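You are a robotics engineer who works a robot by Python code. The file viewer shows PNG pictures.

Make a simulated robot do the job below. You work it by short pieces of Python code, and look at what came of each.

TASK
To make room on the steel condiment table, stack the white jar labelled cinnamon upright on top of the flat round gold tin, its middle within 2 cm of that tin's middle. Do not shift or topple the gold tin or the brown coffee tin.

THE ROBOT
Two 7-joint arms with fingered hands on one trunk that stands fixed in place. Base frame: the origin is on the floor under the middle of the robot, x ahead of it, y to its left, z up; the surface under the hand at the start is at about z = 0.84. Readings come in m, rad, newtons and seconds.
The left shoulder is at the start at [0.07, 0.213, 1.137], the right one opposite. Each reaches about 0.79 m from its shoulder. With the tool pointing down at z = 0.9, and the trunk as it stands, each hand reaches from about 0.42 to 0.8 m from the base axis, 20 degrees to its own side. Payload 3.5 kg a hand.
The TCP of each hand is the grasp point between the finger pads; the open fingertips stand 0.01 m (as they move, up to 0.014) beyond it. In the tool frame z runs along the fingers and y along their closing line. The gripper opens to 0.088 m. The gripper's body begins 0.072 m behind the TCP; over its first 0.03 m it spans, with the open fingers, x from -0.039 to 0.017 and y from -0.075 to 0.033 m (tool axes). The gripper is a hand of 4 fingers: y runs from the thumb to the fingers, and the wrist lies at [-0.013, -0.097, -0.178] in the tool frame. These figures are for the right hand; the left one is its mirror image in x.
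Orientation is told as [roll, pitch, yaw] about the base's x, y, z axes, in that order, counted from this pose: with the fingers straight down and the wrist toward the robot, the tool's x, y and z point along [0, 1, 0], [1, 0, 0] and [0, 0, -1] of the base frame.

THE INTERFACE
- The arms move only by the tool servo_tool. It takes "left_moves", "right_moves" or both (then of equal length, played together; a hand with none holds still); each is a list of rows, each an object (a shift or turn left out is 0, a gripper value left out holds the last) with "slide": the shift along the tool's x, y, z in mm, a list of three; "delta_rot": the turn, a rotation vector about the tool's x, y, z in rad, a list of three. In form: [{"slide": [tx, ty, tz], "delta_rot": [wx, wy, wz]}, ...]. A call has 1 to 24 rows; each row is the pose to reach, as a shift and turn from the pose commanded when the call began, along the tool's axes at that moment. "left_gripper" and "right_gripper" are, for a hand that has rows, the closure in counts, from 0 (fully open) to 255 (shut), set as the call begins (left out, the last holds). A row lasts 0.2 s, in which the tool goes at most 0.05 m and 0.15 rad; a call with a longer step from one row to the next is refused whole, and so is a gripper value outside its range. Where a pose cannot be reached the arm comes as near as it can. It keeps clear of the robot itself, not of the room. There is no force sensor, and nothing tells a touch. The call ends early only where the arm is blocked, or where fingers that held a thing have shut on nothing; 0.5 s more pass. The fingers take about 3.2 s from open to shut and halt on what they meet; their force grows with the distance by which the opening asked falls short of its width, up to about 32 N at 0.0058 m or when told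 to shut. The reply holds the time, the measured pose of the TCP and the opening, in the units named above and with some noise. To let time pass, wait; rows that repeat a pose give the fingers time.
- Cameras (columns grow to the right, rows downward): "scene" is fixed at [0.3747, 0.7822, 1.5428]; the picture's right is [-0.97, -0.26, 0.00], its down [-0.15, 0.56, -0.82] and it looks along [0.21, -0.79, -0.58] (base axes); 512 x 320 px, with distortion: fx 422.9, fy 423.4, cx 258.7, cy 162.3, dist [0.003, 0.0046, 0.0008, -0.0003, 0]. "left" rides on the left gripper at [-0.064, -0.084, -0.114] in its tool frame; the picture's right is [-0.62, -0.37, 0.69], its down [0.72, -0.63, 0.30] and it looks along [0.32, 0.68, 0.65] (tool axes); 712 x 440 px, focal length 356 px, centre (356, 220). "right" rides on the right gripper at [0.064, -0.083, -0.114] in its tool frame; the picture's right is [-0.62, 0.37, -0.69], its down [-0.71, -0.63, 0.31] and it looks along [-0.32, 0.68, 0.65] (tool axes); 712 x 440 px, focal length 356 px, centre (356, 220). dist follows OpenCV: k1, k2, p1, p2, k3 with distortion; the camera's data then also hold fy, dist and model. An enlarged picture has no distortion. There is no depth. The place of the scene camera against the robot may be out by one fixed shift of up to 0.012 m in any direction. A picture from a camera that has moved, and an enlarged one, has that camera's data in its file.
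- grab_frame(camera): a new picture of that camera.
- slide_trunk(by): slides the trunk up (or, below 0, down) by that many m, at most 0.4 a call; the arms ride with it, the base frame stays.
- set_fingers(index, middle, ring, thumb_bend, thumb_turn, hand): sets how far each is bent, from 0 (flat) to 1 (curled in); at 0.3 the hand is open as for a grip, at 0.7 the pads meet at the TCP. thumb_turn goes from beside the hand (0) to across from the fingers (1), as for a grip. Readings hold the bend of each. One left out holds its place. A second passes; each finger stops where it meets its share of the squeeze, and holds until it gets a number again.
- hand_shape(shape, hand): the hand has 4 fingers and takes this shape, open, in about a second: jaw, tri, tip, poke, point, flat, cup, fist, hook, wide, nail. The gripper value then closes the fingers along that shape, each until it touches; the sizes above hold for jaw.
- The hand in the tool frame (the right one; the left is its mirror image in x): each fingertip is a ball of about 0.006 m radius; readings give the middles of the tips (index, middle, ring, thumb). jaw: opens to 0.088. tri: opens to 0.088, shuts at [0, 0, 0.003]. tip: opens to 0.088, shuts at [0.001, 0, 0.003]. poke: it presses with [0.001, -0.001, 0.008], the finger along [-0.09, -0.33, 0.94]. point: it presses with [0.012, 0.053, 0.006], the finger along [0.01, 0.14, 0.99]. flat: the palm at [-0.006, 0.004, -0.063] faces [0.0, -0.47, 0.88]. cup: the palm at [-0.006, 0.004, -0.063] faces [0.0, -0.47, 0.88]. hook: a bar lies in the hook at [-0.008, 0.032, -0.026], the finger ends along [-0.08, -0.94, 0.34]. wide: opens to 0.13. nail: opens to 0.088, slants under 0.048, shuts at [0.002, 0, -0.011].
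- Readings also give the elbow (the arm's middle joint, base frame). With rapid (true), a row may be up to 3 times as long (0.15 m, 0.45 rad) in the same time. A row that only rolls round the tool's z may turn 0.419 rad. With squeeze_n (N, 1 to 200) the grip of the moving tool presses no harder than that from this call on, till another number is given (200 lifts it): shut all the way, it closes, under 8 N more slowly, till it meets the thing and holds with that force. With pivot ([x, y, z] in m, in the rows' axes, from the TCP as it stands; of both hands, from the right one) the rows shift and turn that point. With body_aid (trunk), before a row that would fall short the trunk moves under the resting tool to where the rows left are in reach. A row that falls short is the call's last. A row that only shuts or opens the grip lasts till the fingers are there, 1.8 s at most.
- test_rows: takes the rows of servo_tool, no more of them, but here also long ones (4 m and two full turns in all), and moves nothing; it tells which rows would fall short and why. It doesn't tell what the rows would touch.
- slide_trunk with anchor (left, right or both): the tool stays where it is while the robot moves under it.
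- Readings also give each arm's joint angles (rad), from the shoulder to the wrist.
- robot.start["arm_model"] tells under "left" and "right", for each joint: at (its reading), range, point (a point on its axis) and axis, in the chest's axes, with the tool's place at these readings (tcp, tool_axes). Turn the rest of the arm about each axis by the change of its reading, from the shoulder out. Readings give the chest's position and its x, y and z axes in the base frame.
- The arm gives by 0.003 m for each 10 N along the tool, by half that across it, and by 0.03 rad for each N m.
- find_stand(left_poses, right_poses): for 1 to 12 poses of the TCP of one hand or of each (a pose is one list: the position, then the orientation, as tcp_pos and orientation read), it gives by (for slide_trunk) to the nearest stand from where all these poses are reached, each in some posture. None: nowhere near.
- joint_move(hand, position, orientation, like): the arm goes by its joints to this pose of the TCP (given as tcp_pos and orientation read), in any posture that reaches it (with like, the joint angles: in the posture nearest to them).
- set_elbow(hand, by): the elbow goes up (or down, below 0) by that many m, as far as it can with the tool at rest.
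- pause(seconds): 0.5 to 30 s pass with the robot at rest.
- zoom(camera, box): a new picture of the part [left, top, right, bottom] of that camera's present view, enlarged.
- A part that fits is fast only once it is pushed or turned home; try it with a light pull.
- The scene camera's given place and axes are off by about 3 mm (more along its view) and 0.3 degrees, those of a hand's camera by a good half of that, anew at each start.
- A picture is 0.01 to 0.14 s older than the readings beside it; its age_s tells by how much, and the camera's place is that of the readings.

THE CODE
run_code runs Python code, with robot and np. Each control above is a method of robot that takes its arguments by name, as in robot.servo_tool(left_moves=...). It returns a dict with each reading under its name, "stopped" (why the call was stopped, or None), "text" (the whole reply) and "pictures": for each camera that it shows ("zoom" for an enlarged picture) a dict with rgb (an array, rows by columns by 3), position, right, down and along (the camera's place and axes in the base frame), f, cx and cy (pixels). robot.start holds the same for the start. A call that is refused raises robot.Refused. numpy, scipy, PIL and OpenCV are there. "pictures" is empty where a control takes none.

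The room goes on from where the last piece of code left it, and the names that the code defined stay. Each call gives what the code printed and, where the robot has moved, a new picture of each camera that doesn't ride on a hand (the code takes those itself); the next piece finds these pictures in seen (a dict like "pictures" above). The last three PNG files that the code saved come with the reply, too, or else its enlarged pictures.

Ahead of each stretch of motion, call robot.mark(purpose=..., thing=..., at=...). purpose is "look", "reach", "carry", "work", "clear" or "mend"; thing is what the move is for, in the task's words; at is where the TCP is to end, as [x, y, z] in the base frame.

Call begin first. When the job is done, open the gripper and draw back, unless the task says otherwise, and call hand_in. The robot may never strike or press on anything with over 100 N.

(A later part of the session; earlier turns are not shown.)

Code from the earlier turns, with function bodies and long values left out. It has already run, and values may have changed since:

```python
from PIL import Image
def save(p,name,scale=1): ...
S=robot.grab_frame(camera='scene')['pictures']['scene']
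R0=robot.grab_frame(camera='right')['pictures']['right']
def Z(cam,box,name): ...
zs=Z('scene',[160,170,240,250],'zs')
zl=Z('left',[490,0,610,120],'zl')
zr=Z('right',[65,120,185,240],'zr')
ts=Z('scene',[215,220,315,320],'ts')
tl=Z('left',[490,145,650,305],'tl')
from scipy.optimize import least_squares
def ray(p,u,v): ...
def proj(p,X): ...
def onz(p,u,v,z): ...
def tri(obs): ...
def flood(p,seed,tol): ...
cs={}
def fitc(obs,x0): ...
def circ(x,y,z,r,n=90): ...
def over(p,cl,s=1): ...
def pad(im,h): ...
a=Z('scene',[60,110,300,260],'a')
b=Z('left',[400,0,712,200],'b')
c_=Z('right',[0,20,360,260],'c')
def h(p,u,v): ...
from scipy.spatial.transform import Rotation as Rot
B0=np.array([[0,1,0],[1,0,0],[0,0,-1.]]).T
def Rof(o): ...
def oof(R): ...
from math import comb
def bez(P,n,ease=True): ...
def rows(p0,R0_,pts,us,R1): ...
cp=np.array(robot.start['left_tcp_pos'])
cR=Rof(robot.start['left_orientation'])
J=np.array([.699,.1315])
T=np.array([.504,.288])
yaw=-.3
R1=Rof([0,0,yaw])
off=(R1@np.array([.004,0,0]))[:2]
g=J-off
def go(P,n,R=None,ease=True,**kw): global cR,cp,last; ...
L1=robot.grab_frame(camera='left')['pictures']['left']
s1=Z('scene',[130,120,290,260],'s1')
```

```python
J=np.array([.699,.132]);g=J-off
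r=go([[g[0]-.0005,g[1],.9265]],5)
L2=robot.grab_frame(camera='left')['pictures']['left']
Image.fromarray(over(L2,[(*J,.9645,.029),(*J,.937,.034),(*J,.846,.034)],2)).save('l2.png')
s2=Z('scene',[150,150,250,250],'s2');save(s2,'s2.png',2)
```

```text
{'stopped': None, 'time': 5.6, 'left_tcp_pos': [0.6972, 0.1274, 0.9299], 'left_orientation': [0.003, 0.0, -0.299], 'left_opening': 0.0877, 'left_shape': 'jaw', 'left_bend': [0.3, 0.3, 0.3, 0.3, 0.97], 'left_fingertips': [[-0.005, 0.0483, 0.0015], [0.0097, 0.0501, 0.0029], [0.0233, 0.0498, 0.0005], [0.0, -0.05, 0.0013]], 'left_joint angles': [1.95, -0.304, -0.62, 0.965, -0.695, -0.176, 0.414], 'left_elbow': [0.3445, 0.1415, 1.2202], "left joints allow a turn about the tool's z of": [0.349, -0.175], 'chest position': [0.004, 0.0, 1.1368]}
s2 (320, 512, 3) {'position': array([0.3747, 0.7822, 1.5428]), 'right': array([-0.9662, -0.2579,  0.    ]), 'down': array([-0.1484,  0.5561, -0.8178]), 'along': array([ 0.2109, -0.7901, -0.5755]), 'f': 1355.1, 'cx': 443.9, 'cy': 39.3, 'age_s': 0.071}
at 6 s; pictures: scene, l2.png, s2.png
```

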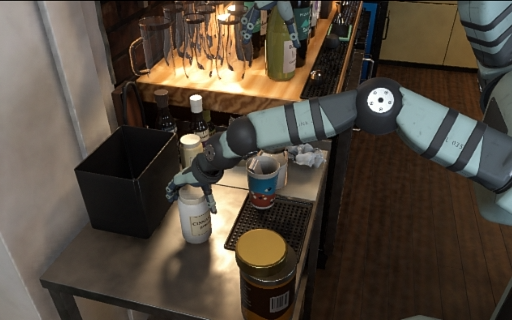

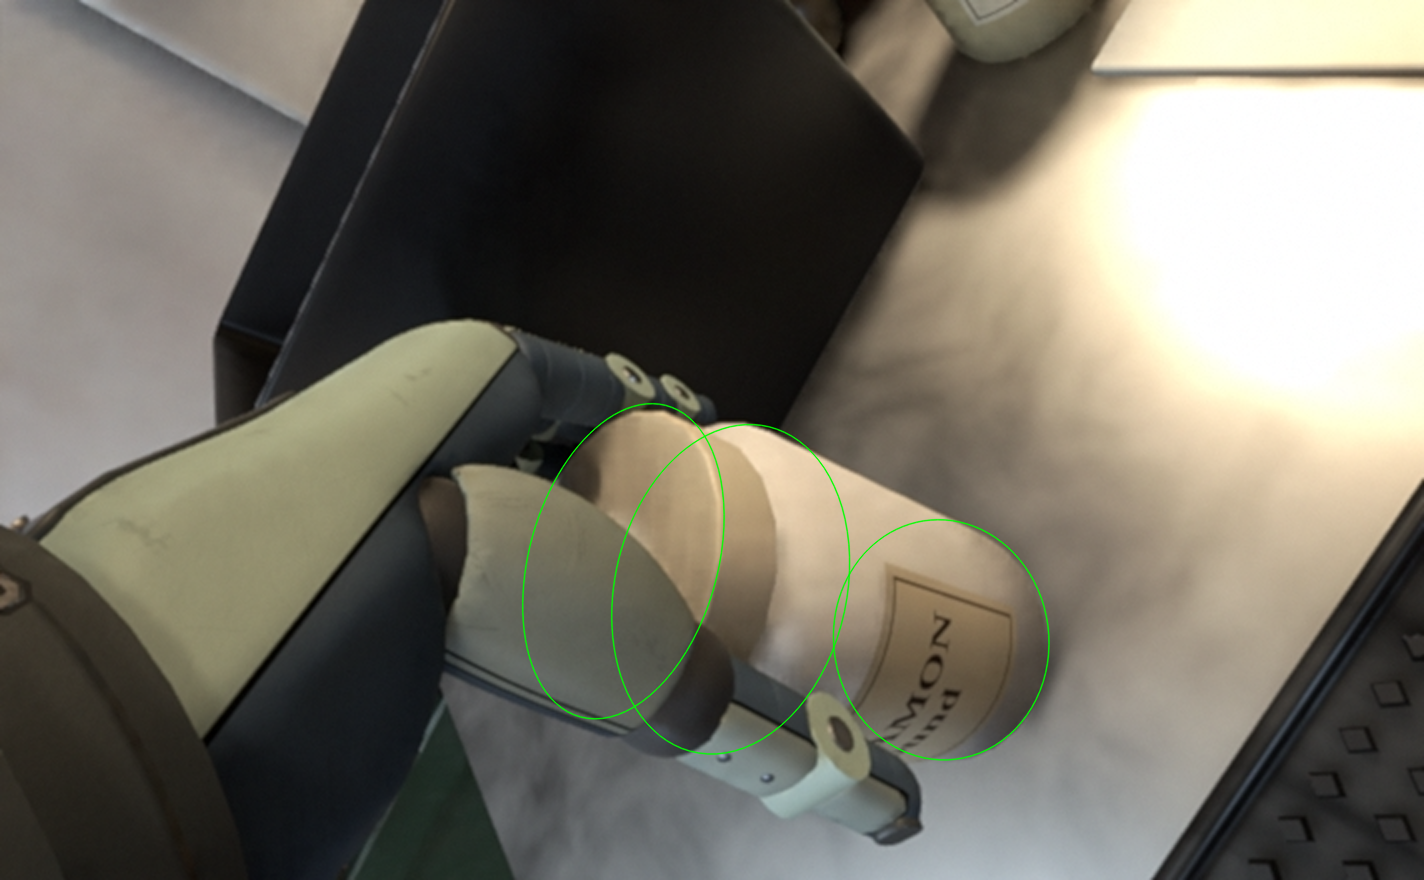

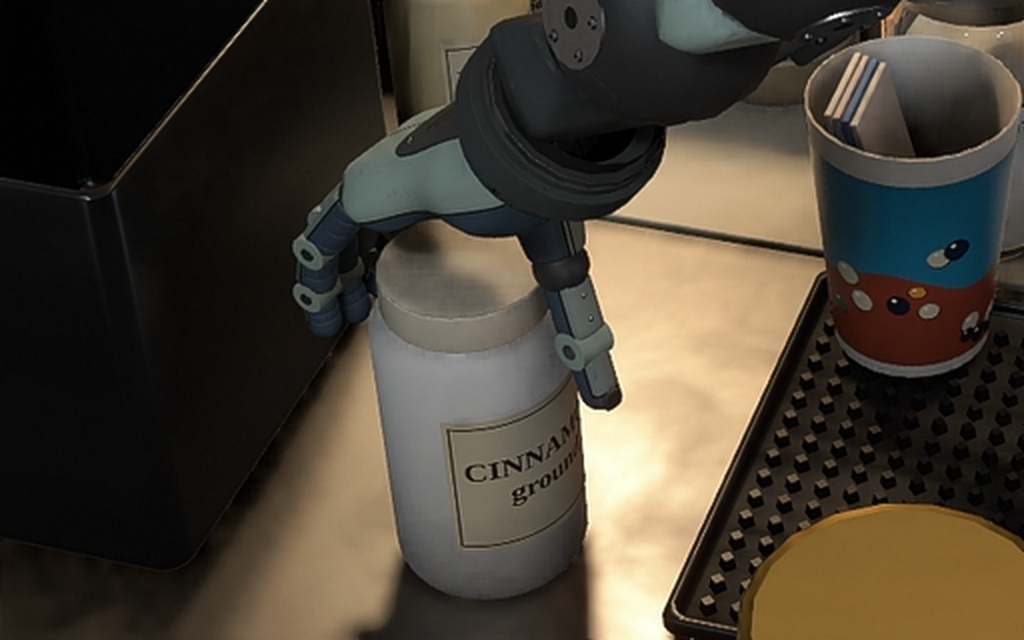

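```python
tp=np.array(last['left_tcp_pos']);tR=Rof(last['left_orientation'])
for n,a_,b_ in [('tip',(603,395),(895,812)),('dist',(586,349),(812,762)),('mid',(560,268),(680,690))]:
    X,e=tri([h(s2,*a_),h(L2,*b_)]);print(n,(tR.T@(X-tp)).round(4),e)
ft=np.array(last['left_fingertips'])@tR.T+tp
print((proj(s2,ft)+.5)*2,(proj(L2,ft)+.5)*2)
print('lid centre in tool',tR.T@(np.r_[J,.9645]-tp))
z3=Z('scene',[180,180,230,220],'z3');save(z3,'z3.png',2)
z4=Z('left',[300,270,480,430],'z4');save(z4,'z4.png',2)
```

```text
tip [-0.0012 -0.0536  0.0022] [0.0002, 0.0002]
dist [-0.0022 -0.0462 -0.0147] [0.0009, 0.0009]
mid [-0.0051 -0.0367 -0.0426] [0.0004, 0.0004]
[[379.61711638 285.73980024]
 [348.52098372 309.54480996]
 [322.25232348 325.78123266]
 [592.22528476 391.60630852]] [[692.68941423 418.43771386]
 [660.83837196 455.57500263]
 [625.05902219 488.91082668]
 [876.90624605 796.38664075]]
lid centre in tool [ 0.0050299   0.00036514 -0.03458507]
z3 (320, 512, 3) {'position': array([0.3747, 0.7822, 1.5428]), 'right': array([-0.9662, -0.2579,  0.    ]), 'down': array([-0.1484,  0.5561, -0.8178]), 'along': array([ 0.2109, -0.7901, -0.5755]), 'f': 3385.0, 'cx': 685.7, 'cy': -141.3, 'age_s': 0.071}
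z4 (440, 712, 3) {'position': array([0.5977, 0.0905, 1.0432]), 'right': array([-0.5314, -0.4822, -0.6965]), 'down': array([-0.3905,  0.8691, -0.3038]), 'along': array([ 0.7518,  0.1105, -0.6501]), 'f': 978.3, 'cx': 262.5, 'cy': -137.5, 'age_s': 0.031}
at 6 s; pictures: z3.png, z4.png
```

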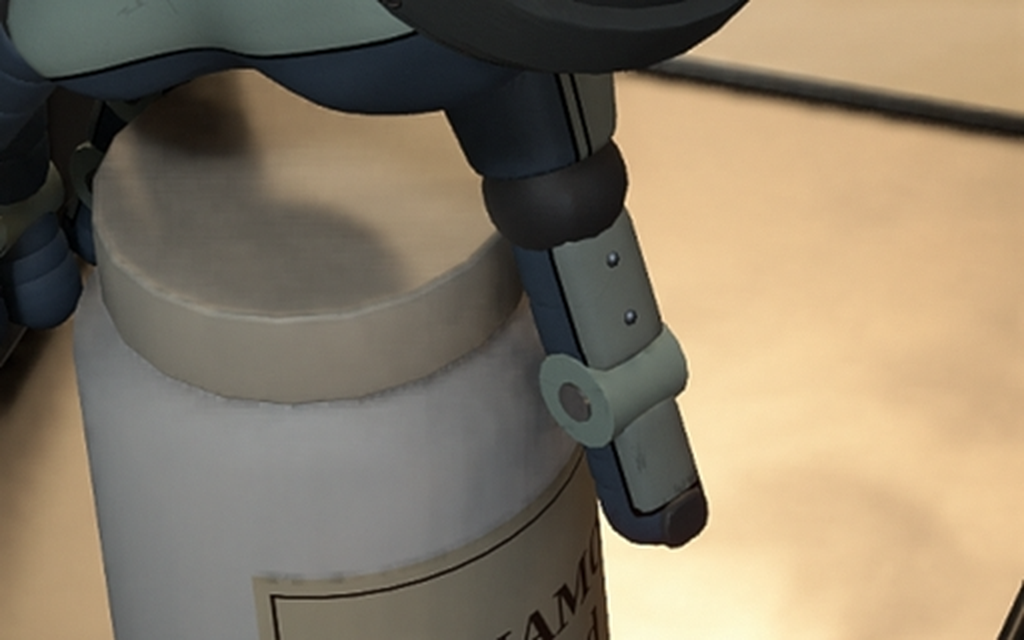

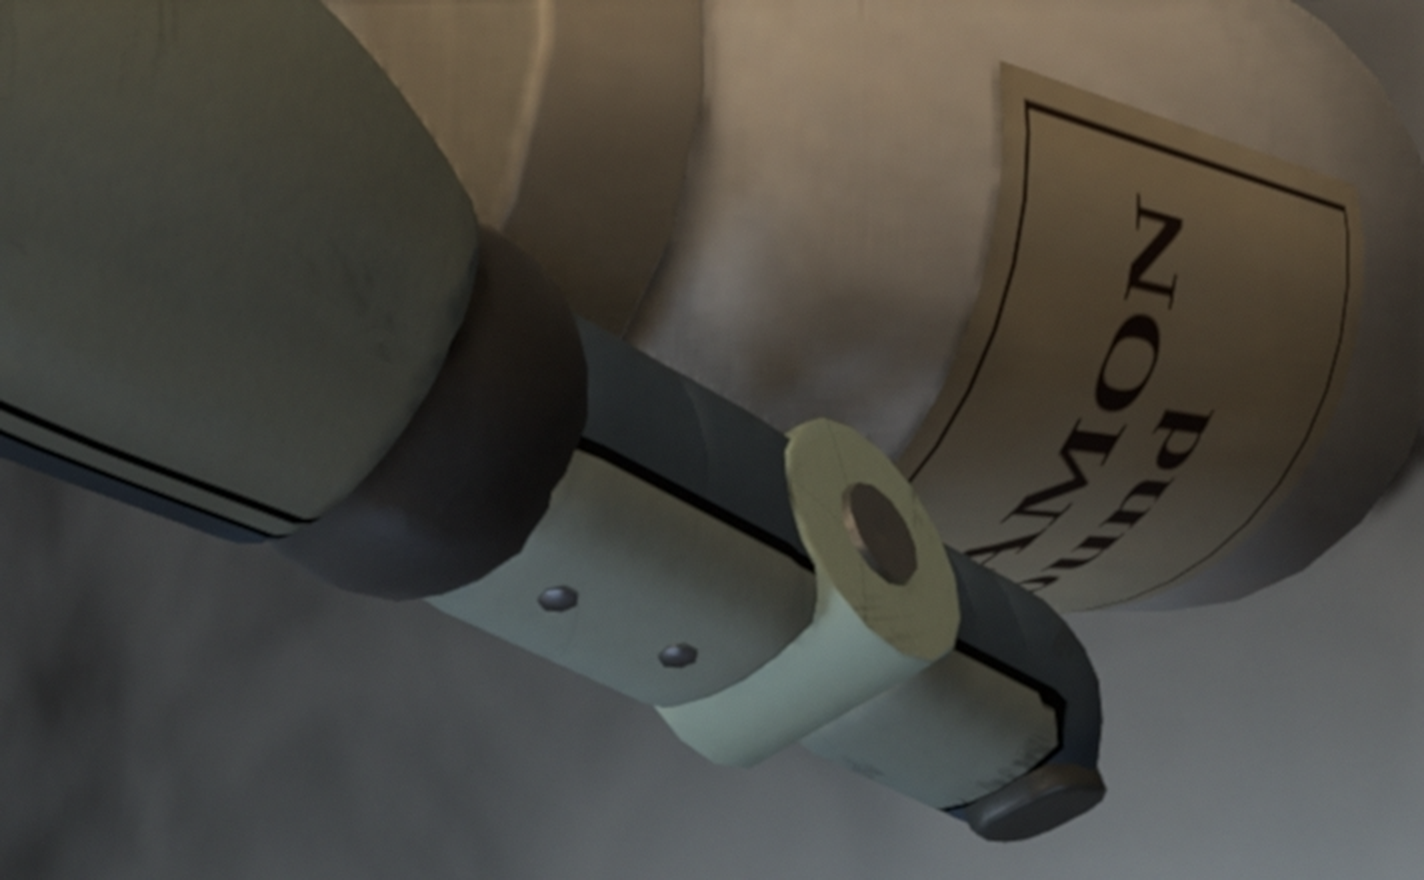

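```python
r=go([cp+cR@np.array([0,-.002,0])],5,left_gripper=255,squeeze_n=16)
L3=robot.grab_frame(camera='left')['pictures']['left']
Image.fromarray(over(L3,[(*J,.9645,.029),(*J,.937,.034),(*J,.846,.034)],2)).save('l3.png')
s3=Z('scene',[150,150,250,250],'s3');save(s3,'s3.png',2)
```

```text
{'stopped': None, 'time': 8.0, 'left_tcp_pos': [0.6955, 0.1276, 0.9299], 'left_orientation': [0.003, -0.001, -0.299], 'left_opening': 0.0613, 'left_shape': 'jaw', 'left_bend': [0.43, 0.41, 0.45, 0.43, 0.99], 'left_fingertips': [[-0.0044, 0.0357, 0.0043], [0.0106, 0.0371, 0.004], [0.0228, 0.0337, -0.0001], [-0.0011, -0.0373, 0.0031]], 'left_joint angles': [1.955, -0.309, -0.621, 0.981, -0.695, -0.168, 0.41], 'left_elbow': [0.3436, 0.1416, 1.2217], "left joints allow a turn about the tool's z of": [0.349, -0.175], 'chest position': [0.0042, 0.0, 1.1368]}
s3 (320, 512, 3) {'position': array([0.3747, 0.7822, 1.5428]), 'right': array([-0.9662, -0.2579,  0.    ]), 'down': array([-0.1484,  0.5561, -0.8178]), 'along': array([ 0.2109, -0.7901, -0.5755]), 'f': 1355.1, 'cx': 443.9, 'cy': 39.3, 'age_s': 0.066}
at 8 s; pictures: scene, l3.png, s3.png
```

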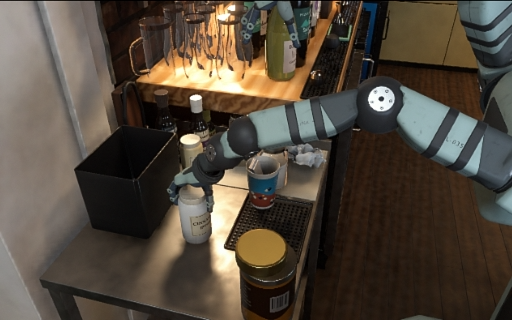

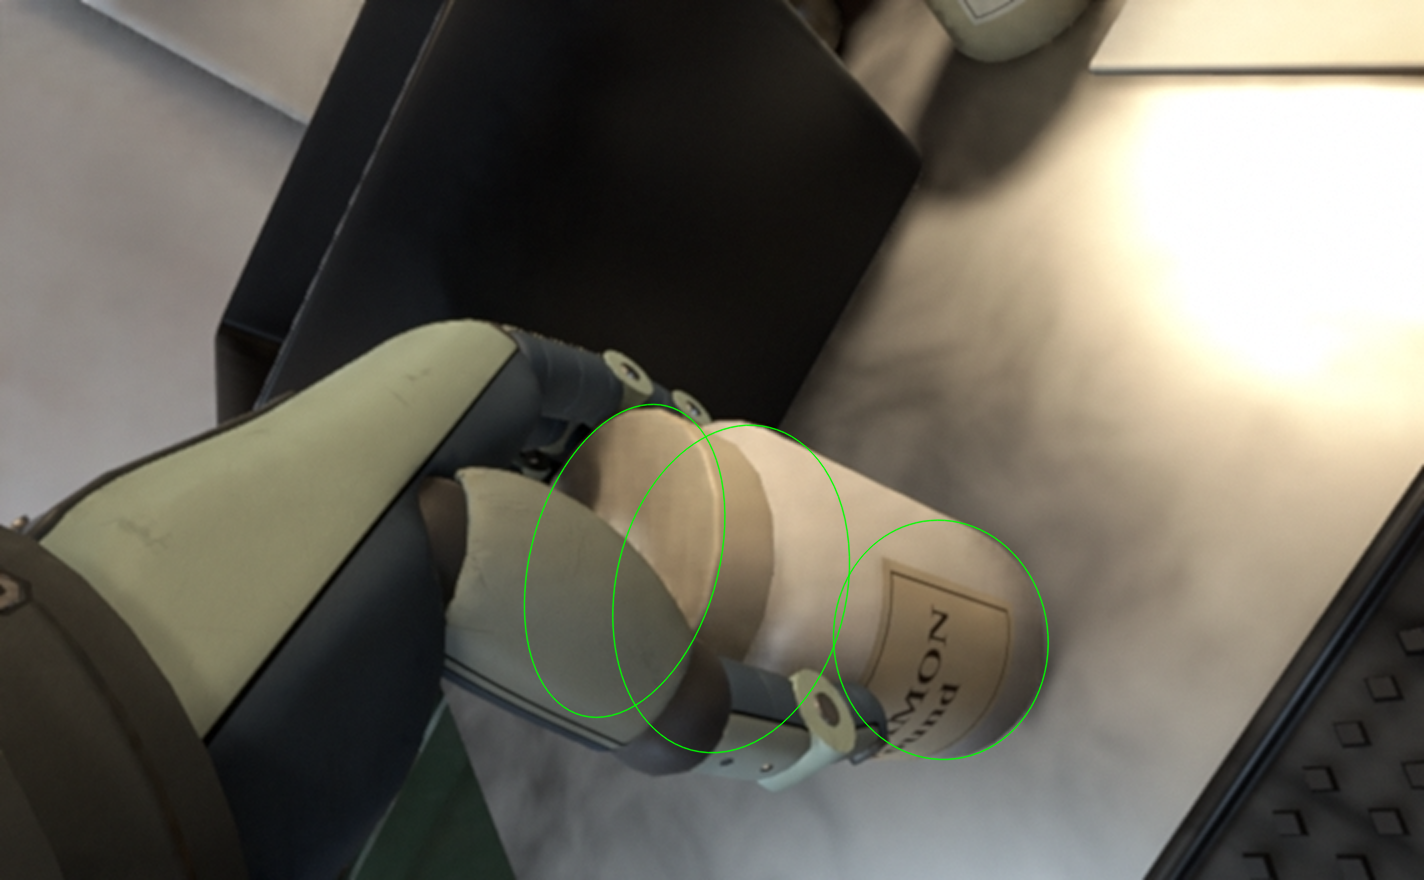

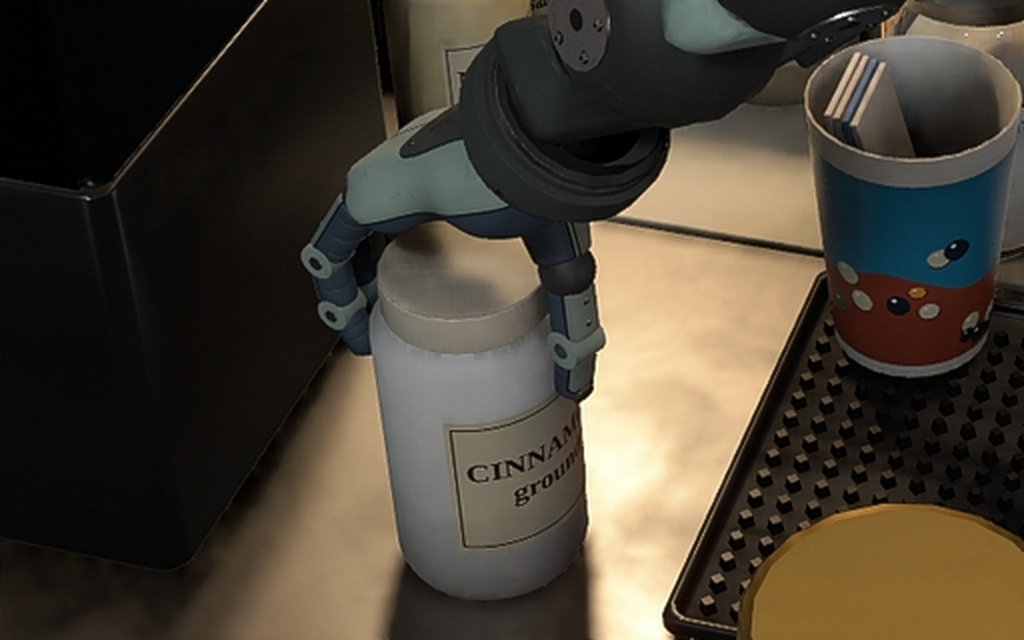

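```python
grip=last
jt=np.array([.006,0,0])
t=T-(R1@jt)[:2]
P=[[cp[0],cp[1]+.002,1.10],[.63,.19,1.175],[*t,1.125]]
pts,us=bez([cp]+P,18)
for p in pts: print(p.round(3),'d',round(np.linalg.norm(p[:2]-t),3),'bottom over tin',round(p[2]-.09-1.008,3))
ok=all(p[2]-.09-1.008>.02 for p in pts if np.linalg.norm(p[:2]-t)<.105)
print(ok)
if ok:
    robot.mark(purpose='carry',thing='white jar labelled cinnamon',at=[float(t[0]),float(t[1]),1.096])
    r=go(P,18)
    L4=robot.grab_frame(camera='left')['pictures']['left']
    Image.fromarray(over(L4,[(*T,1.006,.040),(*T,1.004,.044)],2)).save('l4.png')
    s4=Z('scene',[190,130,350,320],'s4');save(s4,'s4.png',2)
```

```text
[0.695 0.129 0.93 ] d 0.247 bottom over tin -0.168
[0.695 0.129 0.94 ] d 0.246 bottom over tin -0.158
[0.695 0.13  0.955] d 0.246 bottom over tin -0.143
[0.693 0.131 0.976] d 0.244 bottom over tin -0.122
[0.691 0.134 1.   ] d 0.24 bottom over tin -0.098
[0.686 0.138 1.027] d 0.233 bottom over tin -0.071
[0.678 0.145 1.055] d 0.223 bottom over tin -0.043
[0.666 0.155 1.082] d 0.207 bottom over tin -0.016
[0.65  0.169 1.106] d 0.186 bottom over tin 0.008
[0.629 0.186 1.125] d 0.159 bottom over tin 0.027
[0.606 0.205 1.135] d 0.129 bottom over tin 0.037
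[0.582 0.223 1.14 ] d 0.1 bottom over tin 0.042
[0.56  0.239 1.14 ] d 0.072 bottom over tin 0.042
[0.541 0.254 1.137] d 0.048 bottom over tin 0.039
[0.525 0.266 1.133] d 0.028 bottom over tin 0.035
[0.513 0.275 1.129] d 0.013 bottom over tin 0.031
[0.505 0.28  1.126] d 0.003 bottom over tin 0.028
[0.502 0.282 1.125] d 0.0 bottom over tin 0.027
True
{'stopped': None, 'time': 12.8, 'left_tcp_pos': [0.5007, 0.2812, 1.1271], 'left_orientation': [0.003, -0.002, -0.3], 'left_opening': 0.0591, 'left_shape': 'jaw', 'left_bend': [0.43, 0.42, 0.45, 0.45, 0.99], 'left_fingertips': [[-0.0046, 0.0355, 0.0028], [0.009, 0.0375, 0.0031], [0.0228, 0.0337, -0.0001], [-0.0011, -0.0373, 0.0031]], 'left_joint angles': [2.665, -0.26, -0.918, 1.794, -1.152, -0.307, -0.101], 'left_elbow': [0.2191, 0.1578, 1.3889], "left joints allow a turn about the tool's z of": [1.222, 0.0], 'chest position': [0.0042, 0.0007, 1.1369]}
s4 (320, 512, 3) {'position': array([0.3747, 0.7822, 1.5428]), 'right': array([-0.9662, -0.2579,  0.    ]), 'down': array([-0.1484,  0.5561, -0.8178]), 'along': array([ 0.2109, -0.7901, -0.5755]), 'f': 713.7, 'cx': 236.9, 'cy': 54.4, 'age_s': 0.055}
at 13 s; pictures: scene, l4.png, s4.png
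```

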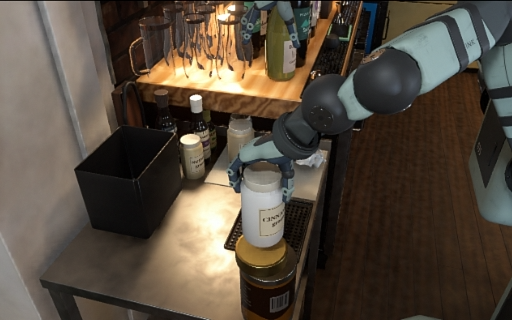

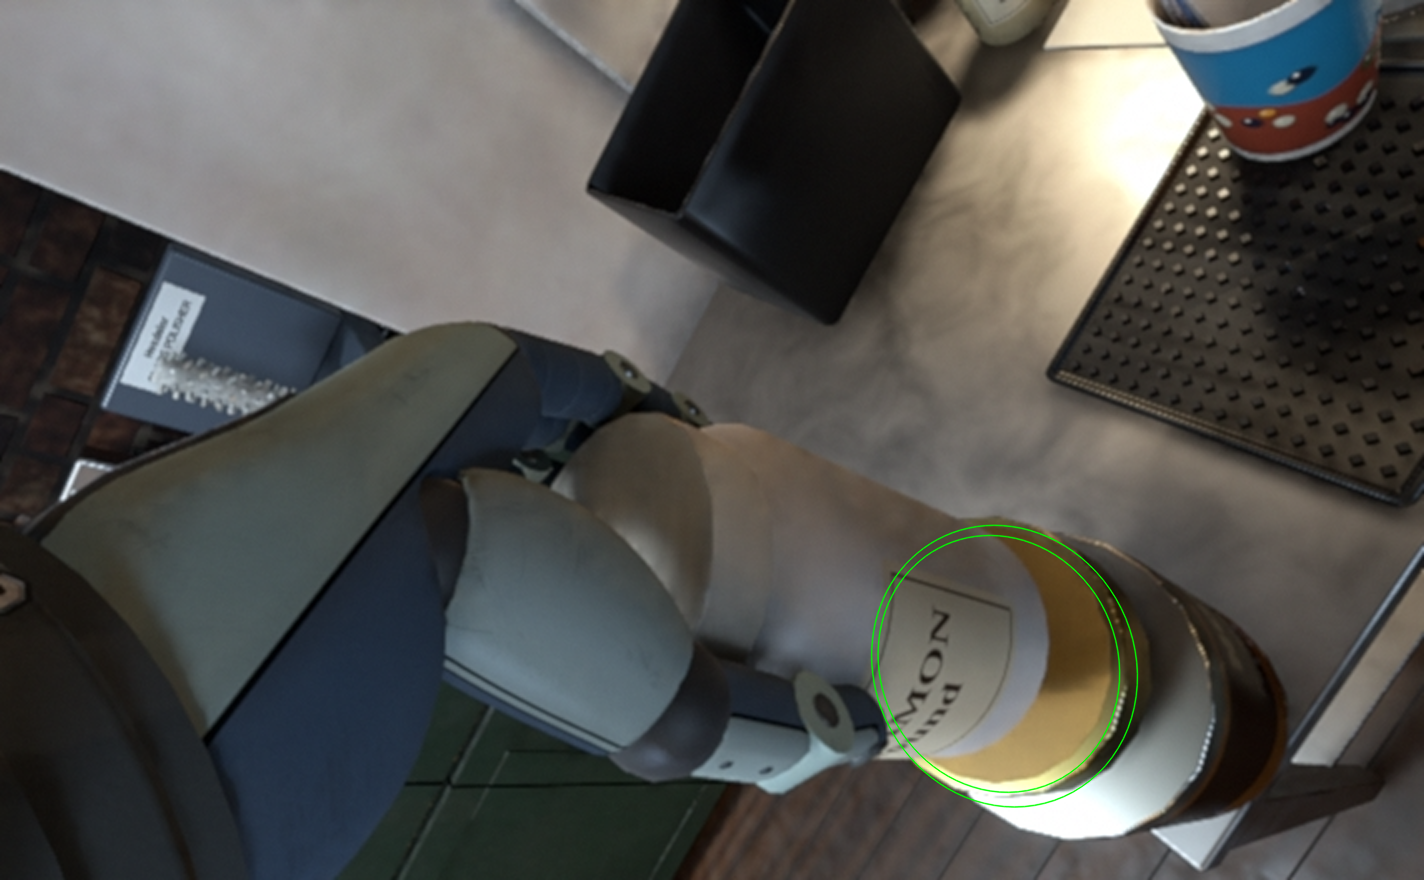

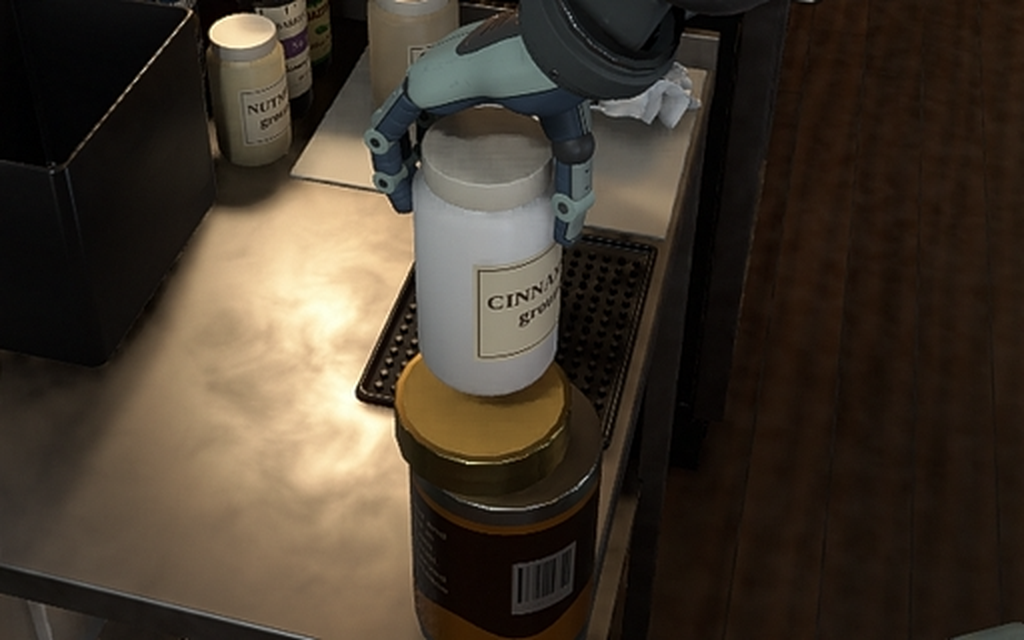

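```python
z5=Z('left',[410,240,610,420],'z5');save(z5,'z5.png',2)
s5=Z('scene',[225,205,305,285],'s5');save(s5,'s5.png',3)
```

```text
z5 (440, 712, 3) {'position': array([0.4037, 0.2444, 1.2405]), 'right': array([-0.5322, -0.4821, -0.6959]), 'down': array([-0.3892,  0.8693, -0.3046]), 'along': array([ 0.7519,  0.1087, -0.6503]), 'f': 869.6, 'cx': -20.4, 'cy': -48.9, 'age_s': 0.016}
s5 (320, 512, 3) {'position': array([0.3747, 0.7822, 1.5428]), 'right': array([-0.9662, -0.2579,  0.    ]), 'down': array([-0.1484,  0.5561, -0.8178]), 'along': array([ 0.2109, -0.7901, -0.5755]), 'f': 1696.0, 'cx': 230.6, 'cy': -171.1, 'age_s': 0.055}
at 13 s; pictures: z5.png, s5.png
```

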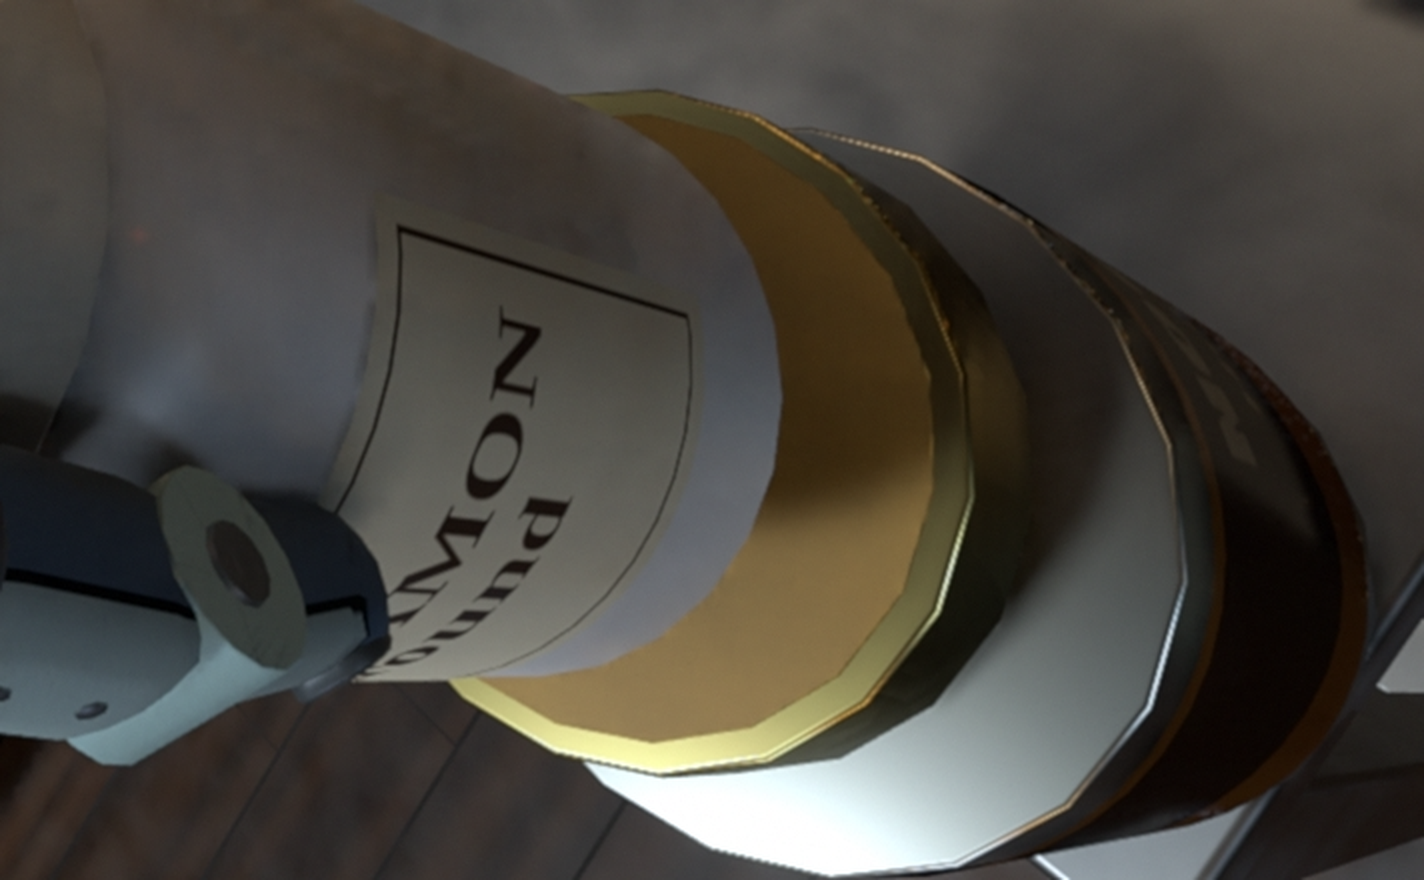

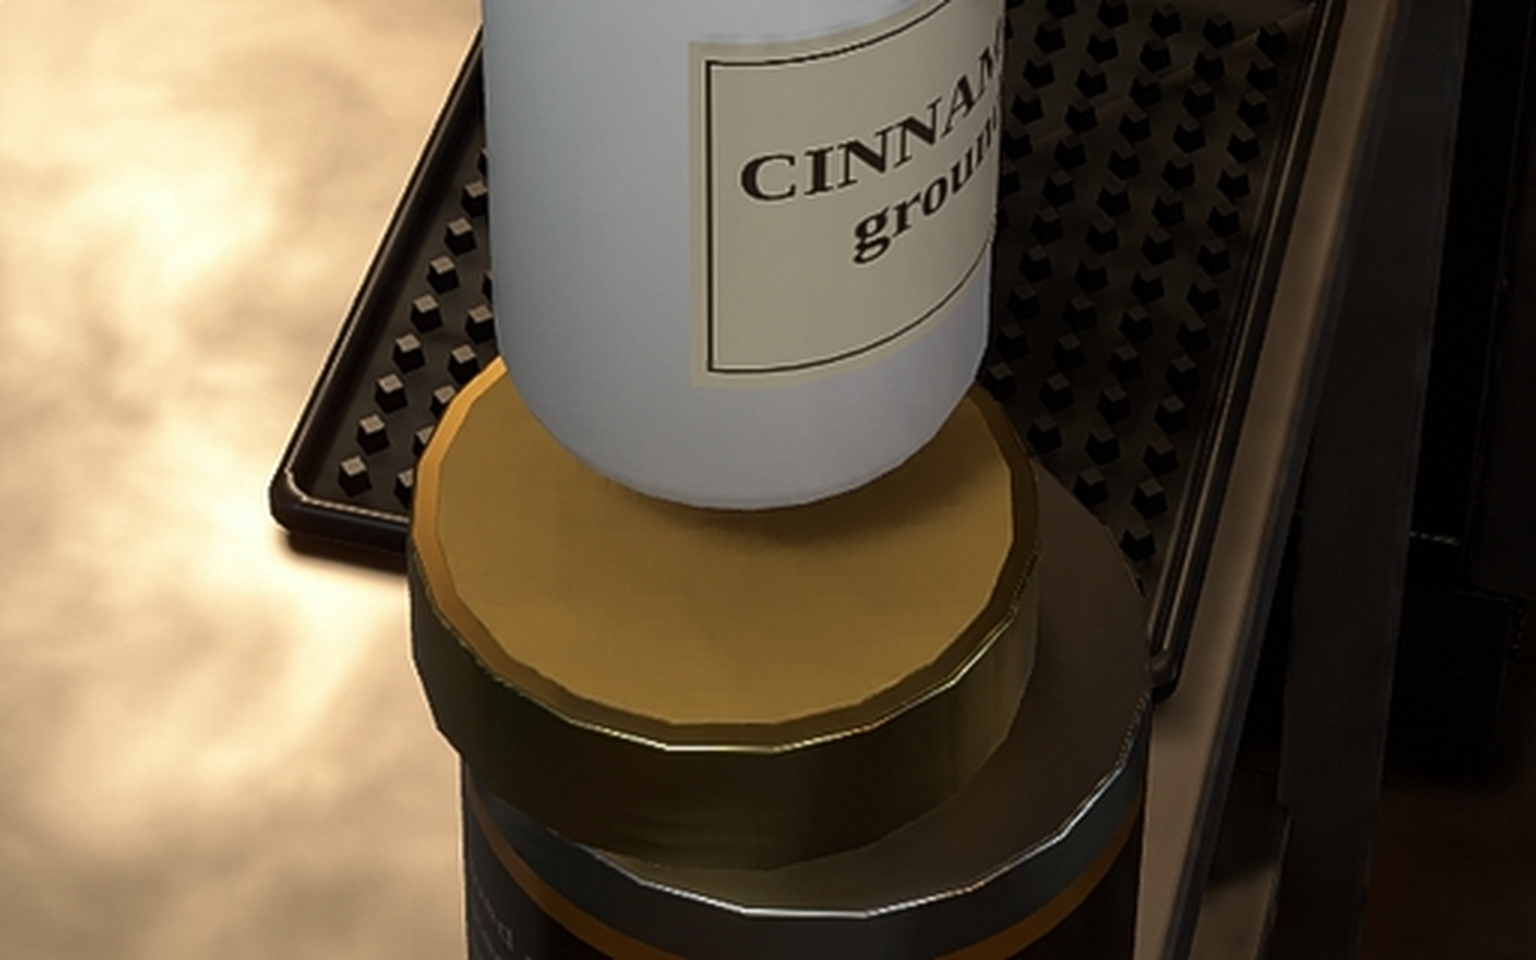

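```python
def sc(l,s): return (np.array(l,float)+.5)/s-.5
tin_h=sc([(630,114),(741,138),(826,192),(893,274),(930,373),(933,487),(903,592),(838,676),(752,728),(654,742),(555,723),(480,683)],2)
tin_s=sc([(470,408),(442,460),(435,520),(457,590),(510,655),(590,703),(670,722),(770,724),(860,703),(945,660),(998,590),(1012,520),(1005,460),(980,412)],3)
jar_h=sc([(670,153),(715,200),(752,260),(774,325),(782,395),(774,470),(750,537),(712,593),(664,636),(605,665),(545,676)],2)
jar_s=sc([(500,355),(527,405),(570,452),(625,487),(690,506),(750,510),(810,503),(880,478),(935,437),(977,380)],3)
def fitc2(obs,x0):
    def res(x):
        r=[]
        for p,c in obs:
            P=np.array([onz(p,u,v,x[2]) for u,v in c])
            r+=list((np.hypot(P[:,0]-x[0],P[:,1]-x[1])-x[3])/np.sqrt(len(c)/12))
        return np.array(r)
    s=least_squares(res,x0);return s.x.round(4),np.std(s.fun).round(5)
x0=[.5,.29,1.0,.04]
print('tin h+s',fitc2([(z5,tin_h),(s5,tin_s)],x0))
print('tin h+h0',fitc2([(z5,tin_h),(tl,cs['tl'][::50])],x0))
print('tin all',fitc2([(z5,tin_h),(s5,tin_s),(tl,cs['tl'][::50]),(ts,cs['ts'][::30])],x0))
print('jar bottom',fitc2([(z5,jar_h),(s5,jar_s)],x0))
cof_h=sc([(805,130),(920,157),(1030,222),(1118,322),(1170,445),(1183,580),(1148,708),(1070,806),(960,864),(835,876),(712,848)],2)
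cof_s=sc([(640,885),(745,911),(865,914),(970,888),(1060,835),(1122,765),(1148,690),(1145,600),(1108,522)],3)
print('coffee top',fitc2([(z5,cof_h),(s5,cof_s)],x0))
tp=np.array(last['left_tcp_pos']);tR=Rof(last['left_orientation']);print('jar axis by grip',tp+tR@jt)
# same rim when the jar stood on the table
js0=sc([(187,262),(195,277),(208,288),(225,294),(243,295),(262,292),(280,284),(293,271),(301,256)],1)
jl0=sc([(328,370),(345,384),(370,391),(400,391),(430,381),(460,362),(483,337),(495,312),(497,287)],1)
jr0=sc([(198,300),(204,323),(219,347),(242,368),(270,381),(300,387),(335,387),(365,381)],1)
print('rim on table',fitc2([(zs,js0),(zl,jl0),(zr,jr0)],[.7,.13,.84,.03]))
for p,c in [(zs,js0),(zl,jl0),(zr,jr0)]:
    print(least_squares(lambda x:[np.linalg.norm(onz(p,u,v,x[0])[:2]-J)-.032 for u,v in c],[.84]).x)
```

```text
tin h+s (array([0.504 , 0.2872, 1.0054, 0.0404]), np.float64(0.00188))
tin h+h0 (array([0.507 , 0.2873, 1.0072, 0.0403]), np.float64(0.0005))
tin all (array([0.5044, 0.2876, 1.0071, 0.0406]), np.float64(0.00192))
jar bottom (array([0.5023, 0.2858, 1.0362, 0.0313]), np.float64(0.00185))
coffee top (array([0.4925, 0.2862, 0.9791, 0.0496]), np.float64(0.00261))
jar axis by grip [0.50247308 0.286932   1.127118  ]
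rim on table (array([0.6995, 0.1323, 0.8407, 0.0334]), np.float64(0.00274))
[0.83737798]
[0.84225682]
[0.8361441]
at 13 s; pictures: none, as the robot has not moved
```

```python
tgt=cp+np.array([.0015,.0012,-.030])
robot.mark(purpose='carry',thing='white jar labelled cinnamon',at=tgt.tolist())
r=go([tgt],7);print(cp)
z6=Z('left',[410,240,610,420],'z6');save(z6,'z6.png',2)
s6=Z('scene',[225,205,305,285],'s6');save(s6,'s6.png',3)
```

```text
{'stopped': None, 'time': 14.5, 'left_tcp_pos': [0.5033, 0.2823, 1.0978], 'left_orientation': [0.003, -0.002, -0.3], 'left_opening': 0.059, 'left_shape': 'jaw', 'left_bend': [0.43, 0.42, 0.45, 0.45, 0.99], 'left_fingertips': [[-0.0046, 0.0355, 0.0028], [0.009, 0.0375, 0.0031], [0.0228, 0.0337, -0.0001], [-0.0011, -0.0373, 0.0031]], 'left_joint angles': [2.62, -0.262, -0.906, 1.854, -1.122, -0.234, -0.162], 'left_elbow': [0.2298, 0.158, 1.3803], "left joints allow a turn about the tool's z of": [1.222, 0.0], 'chest position': [0.0042, 0.0006, 1.1369]}
[0.50372688 0.28346798 1.095     ]
z6 (440, 712, 3) {'position': array([0.4042, 0.2449, 1.2106]), 'right': array([-0.5333, -0.4811, -0.6958]), 'down': array([-0.3888,  0.8699, -0.3035]), 'along': array([ 0.7513,  0.1087, -0.6509]), 'f': 869.6, 'cx': -20.4, 'cy': -48.9, 'age_s': 0.046}
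s6 (320, 512, 3) {'position': array([0.3747, 0.7822, 1.5428]), 'right': array([-0.9662, -0.2579,  0.    ]), 'down': array([-0.1484,  0.5561, -0.8178]), 'along': array([ 0.2109, -0.7901, -0.5755]), 'f': 1696.0, 'cx': 230.6, 'cy': -171.1, 'age_s': 0.085}
at 15 s; pictures: scene, z6.png, s6.png
```

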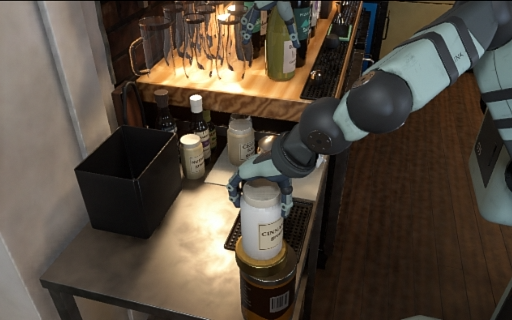

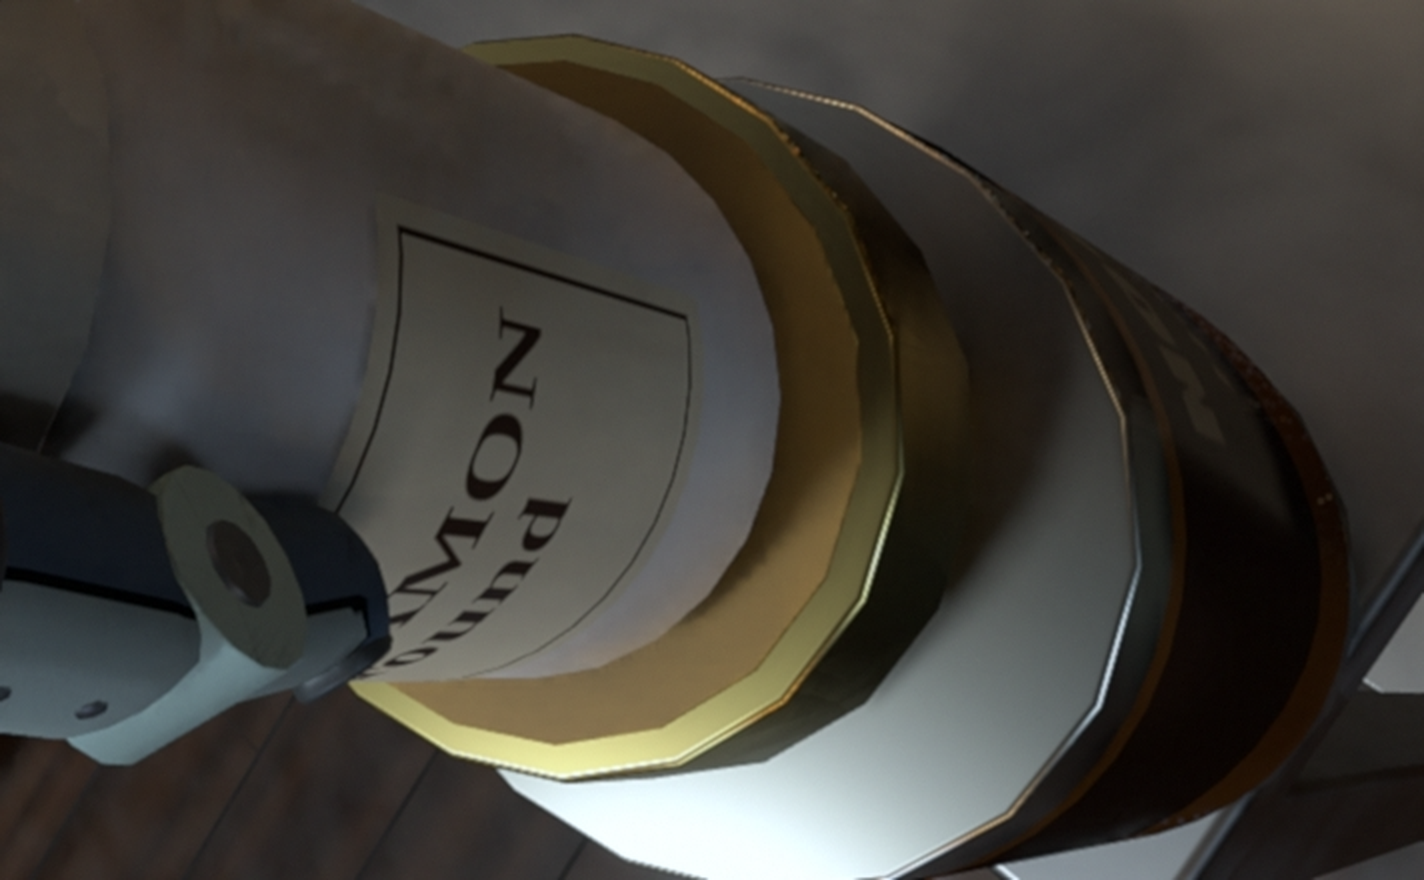

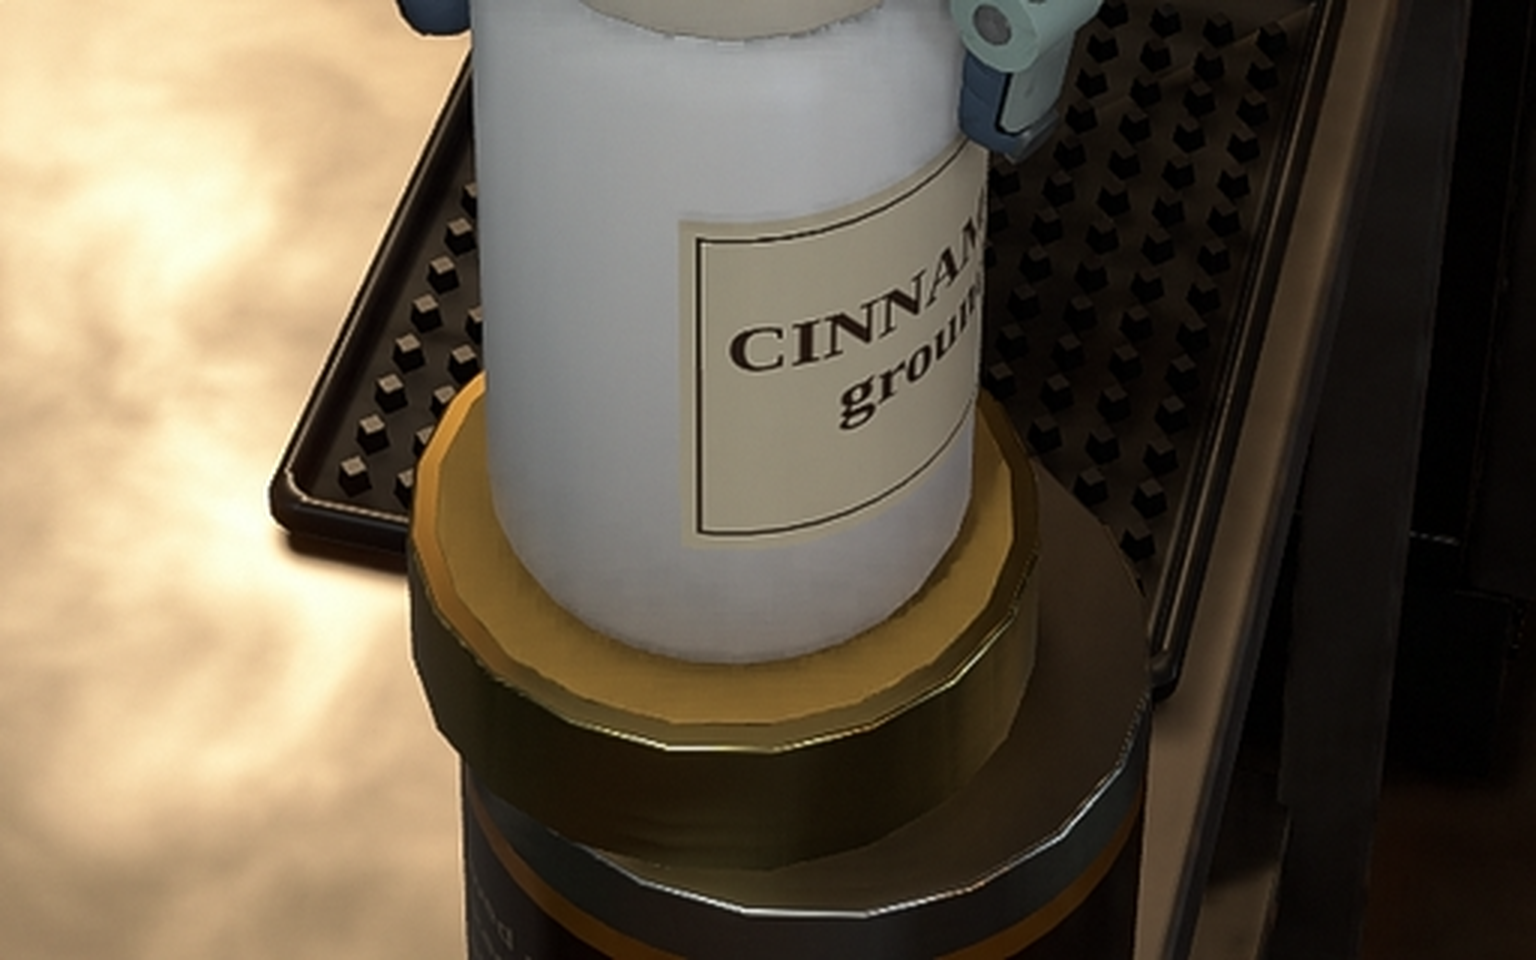

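```python
robot.mark(purpose='clear',thing='white jar labelled cinnamon',at=[.46,.31,1.22])
r=go([cp],1,left_gripper=0)
L7=robot.grab_frame(camera='left')['pictures']['left'];save(L7,'l7.png',2)
s7=Z('scene',[210,160,320,290],'s7');save(s7,'s7.png',2)
```

```text
{'stopped': None, 'time': 16.5, 'left_tcp_pos': [0.5034, 0.2827, 1.0978], 'left_orientation': [0.004, -0.002, -0.3], 'left_opening': 0.0821, 'left_shape': 'jaw', 'left_bend': [0.3, 0.3, 0.3, 0.35, 0.97], 'left_fingertips': [[-0.0048, 0.0497, 0.0022], [0.0096, 0.0497, 0.0037], [0.0235, 0.0509, 0.0005], [-0.0009, -0.0513, 0.0017]], 'left_joint angles': [2.618, -0.26, -0.906, 1.85, -1.122, -0.236, -0.162], 'left_elbow': [0.2301, 0.159, 1.3819], "left joints allow a turn about the tool's z of": [1.222, 0.0], 'chest position': [0.0038, 0.0004, 1.1369]}
s7 (320, 512, 3) {'position': array([0.3747, 0.7822, 1.5428]), 'right': array([-0.9662, -0.2579,  0.    ]), 'down': array([-0.1484,  0.5561, -0.8178]), 'along': array([ 0.2109, -0.7901, -0.5755]), 'f': 1043.2, 'cx': 240.3, 'cy': 5.5, 'age_s': 0.057}
at 17 s; pictures: scene, l7.png, s7.png
```

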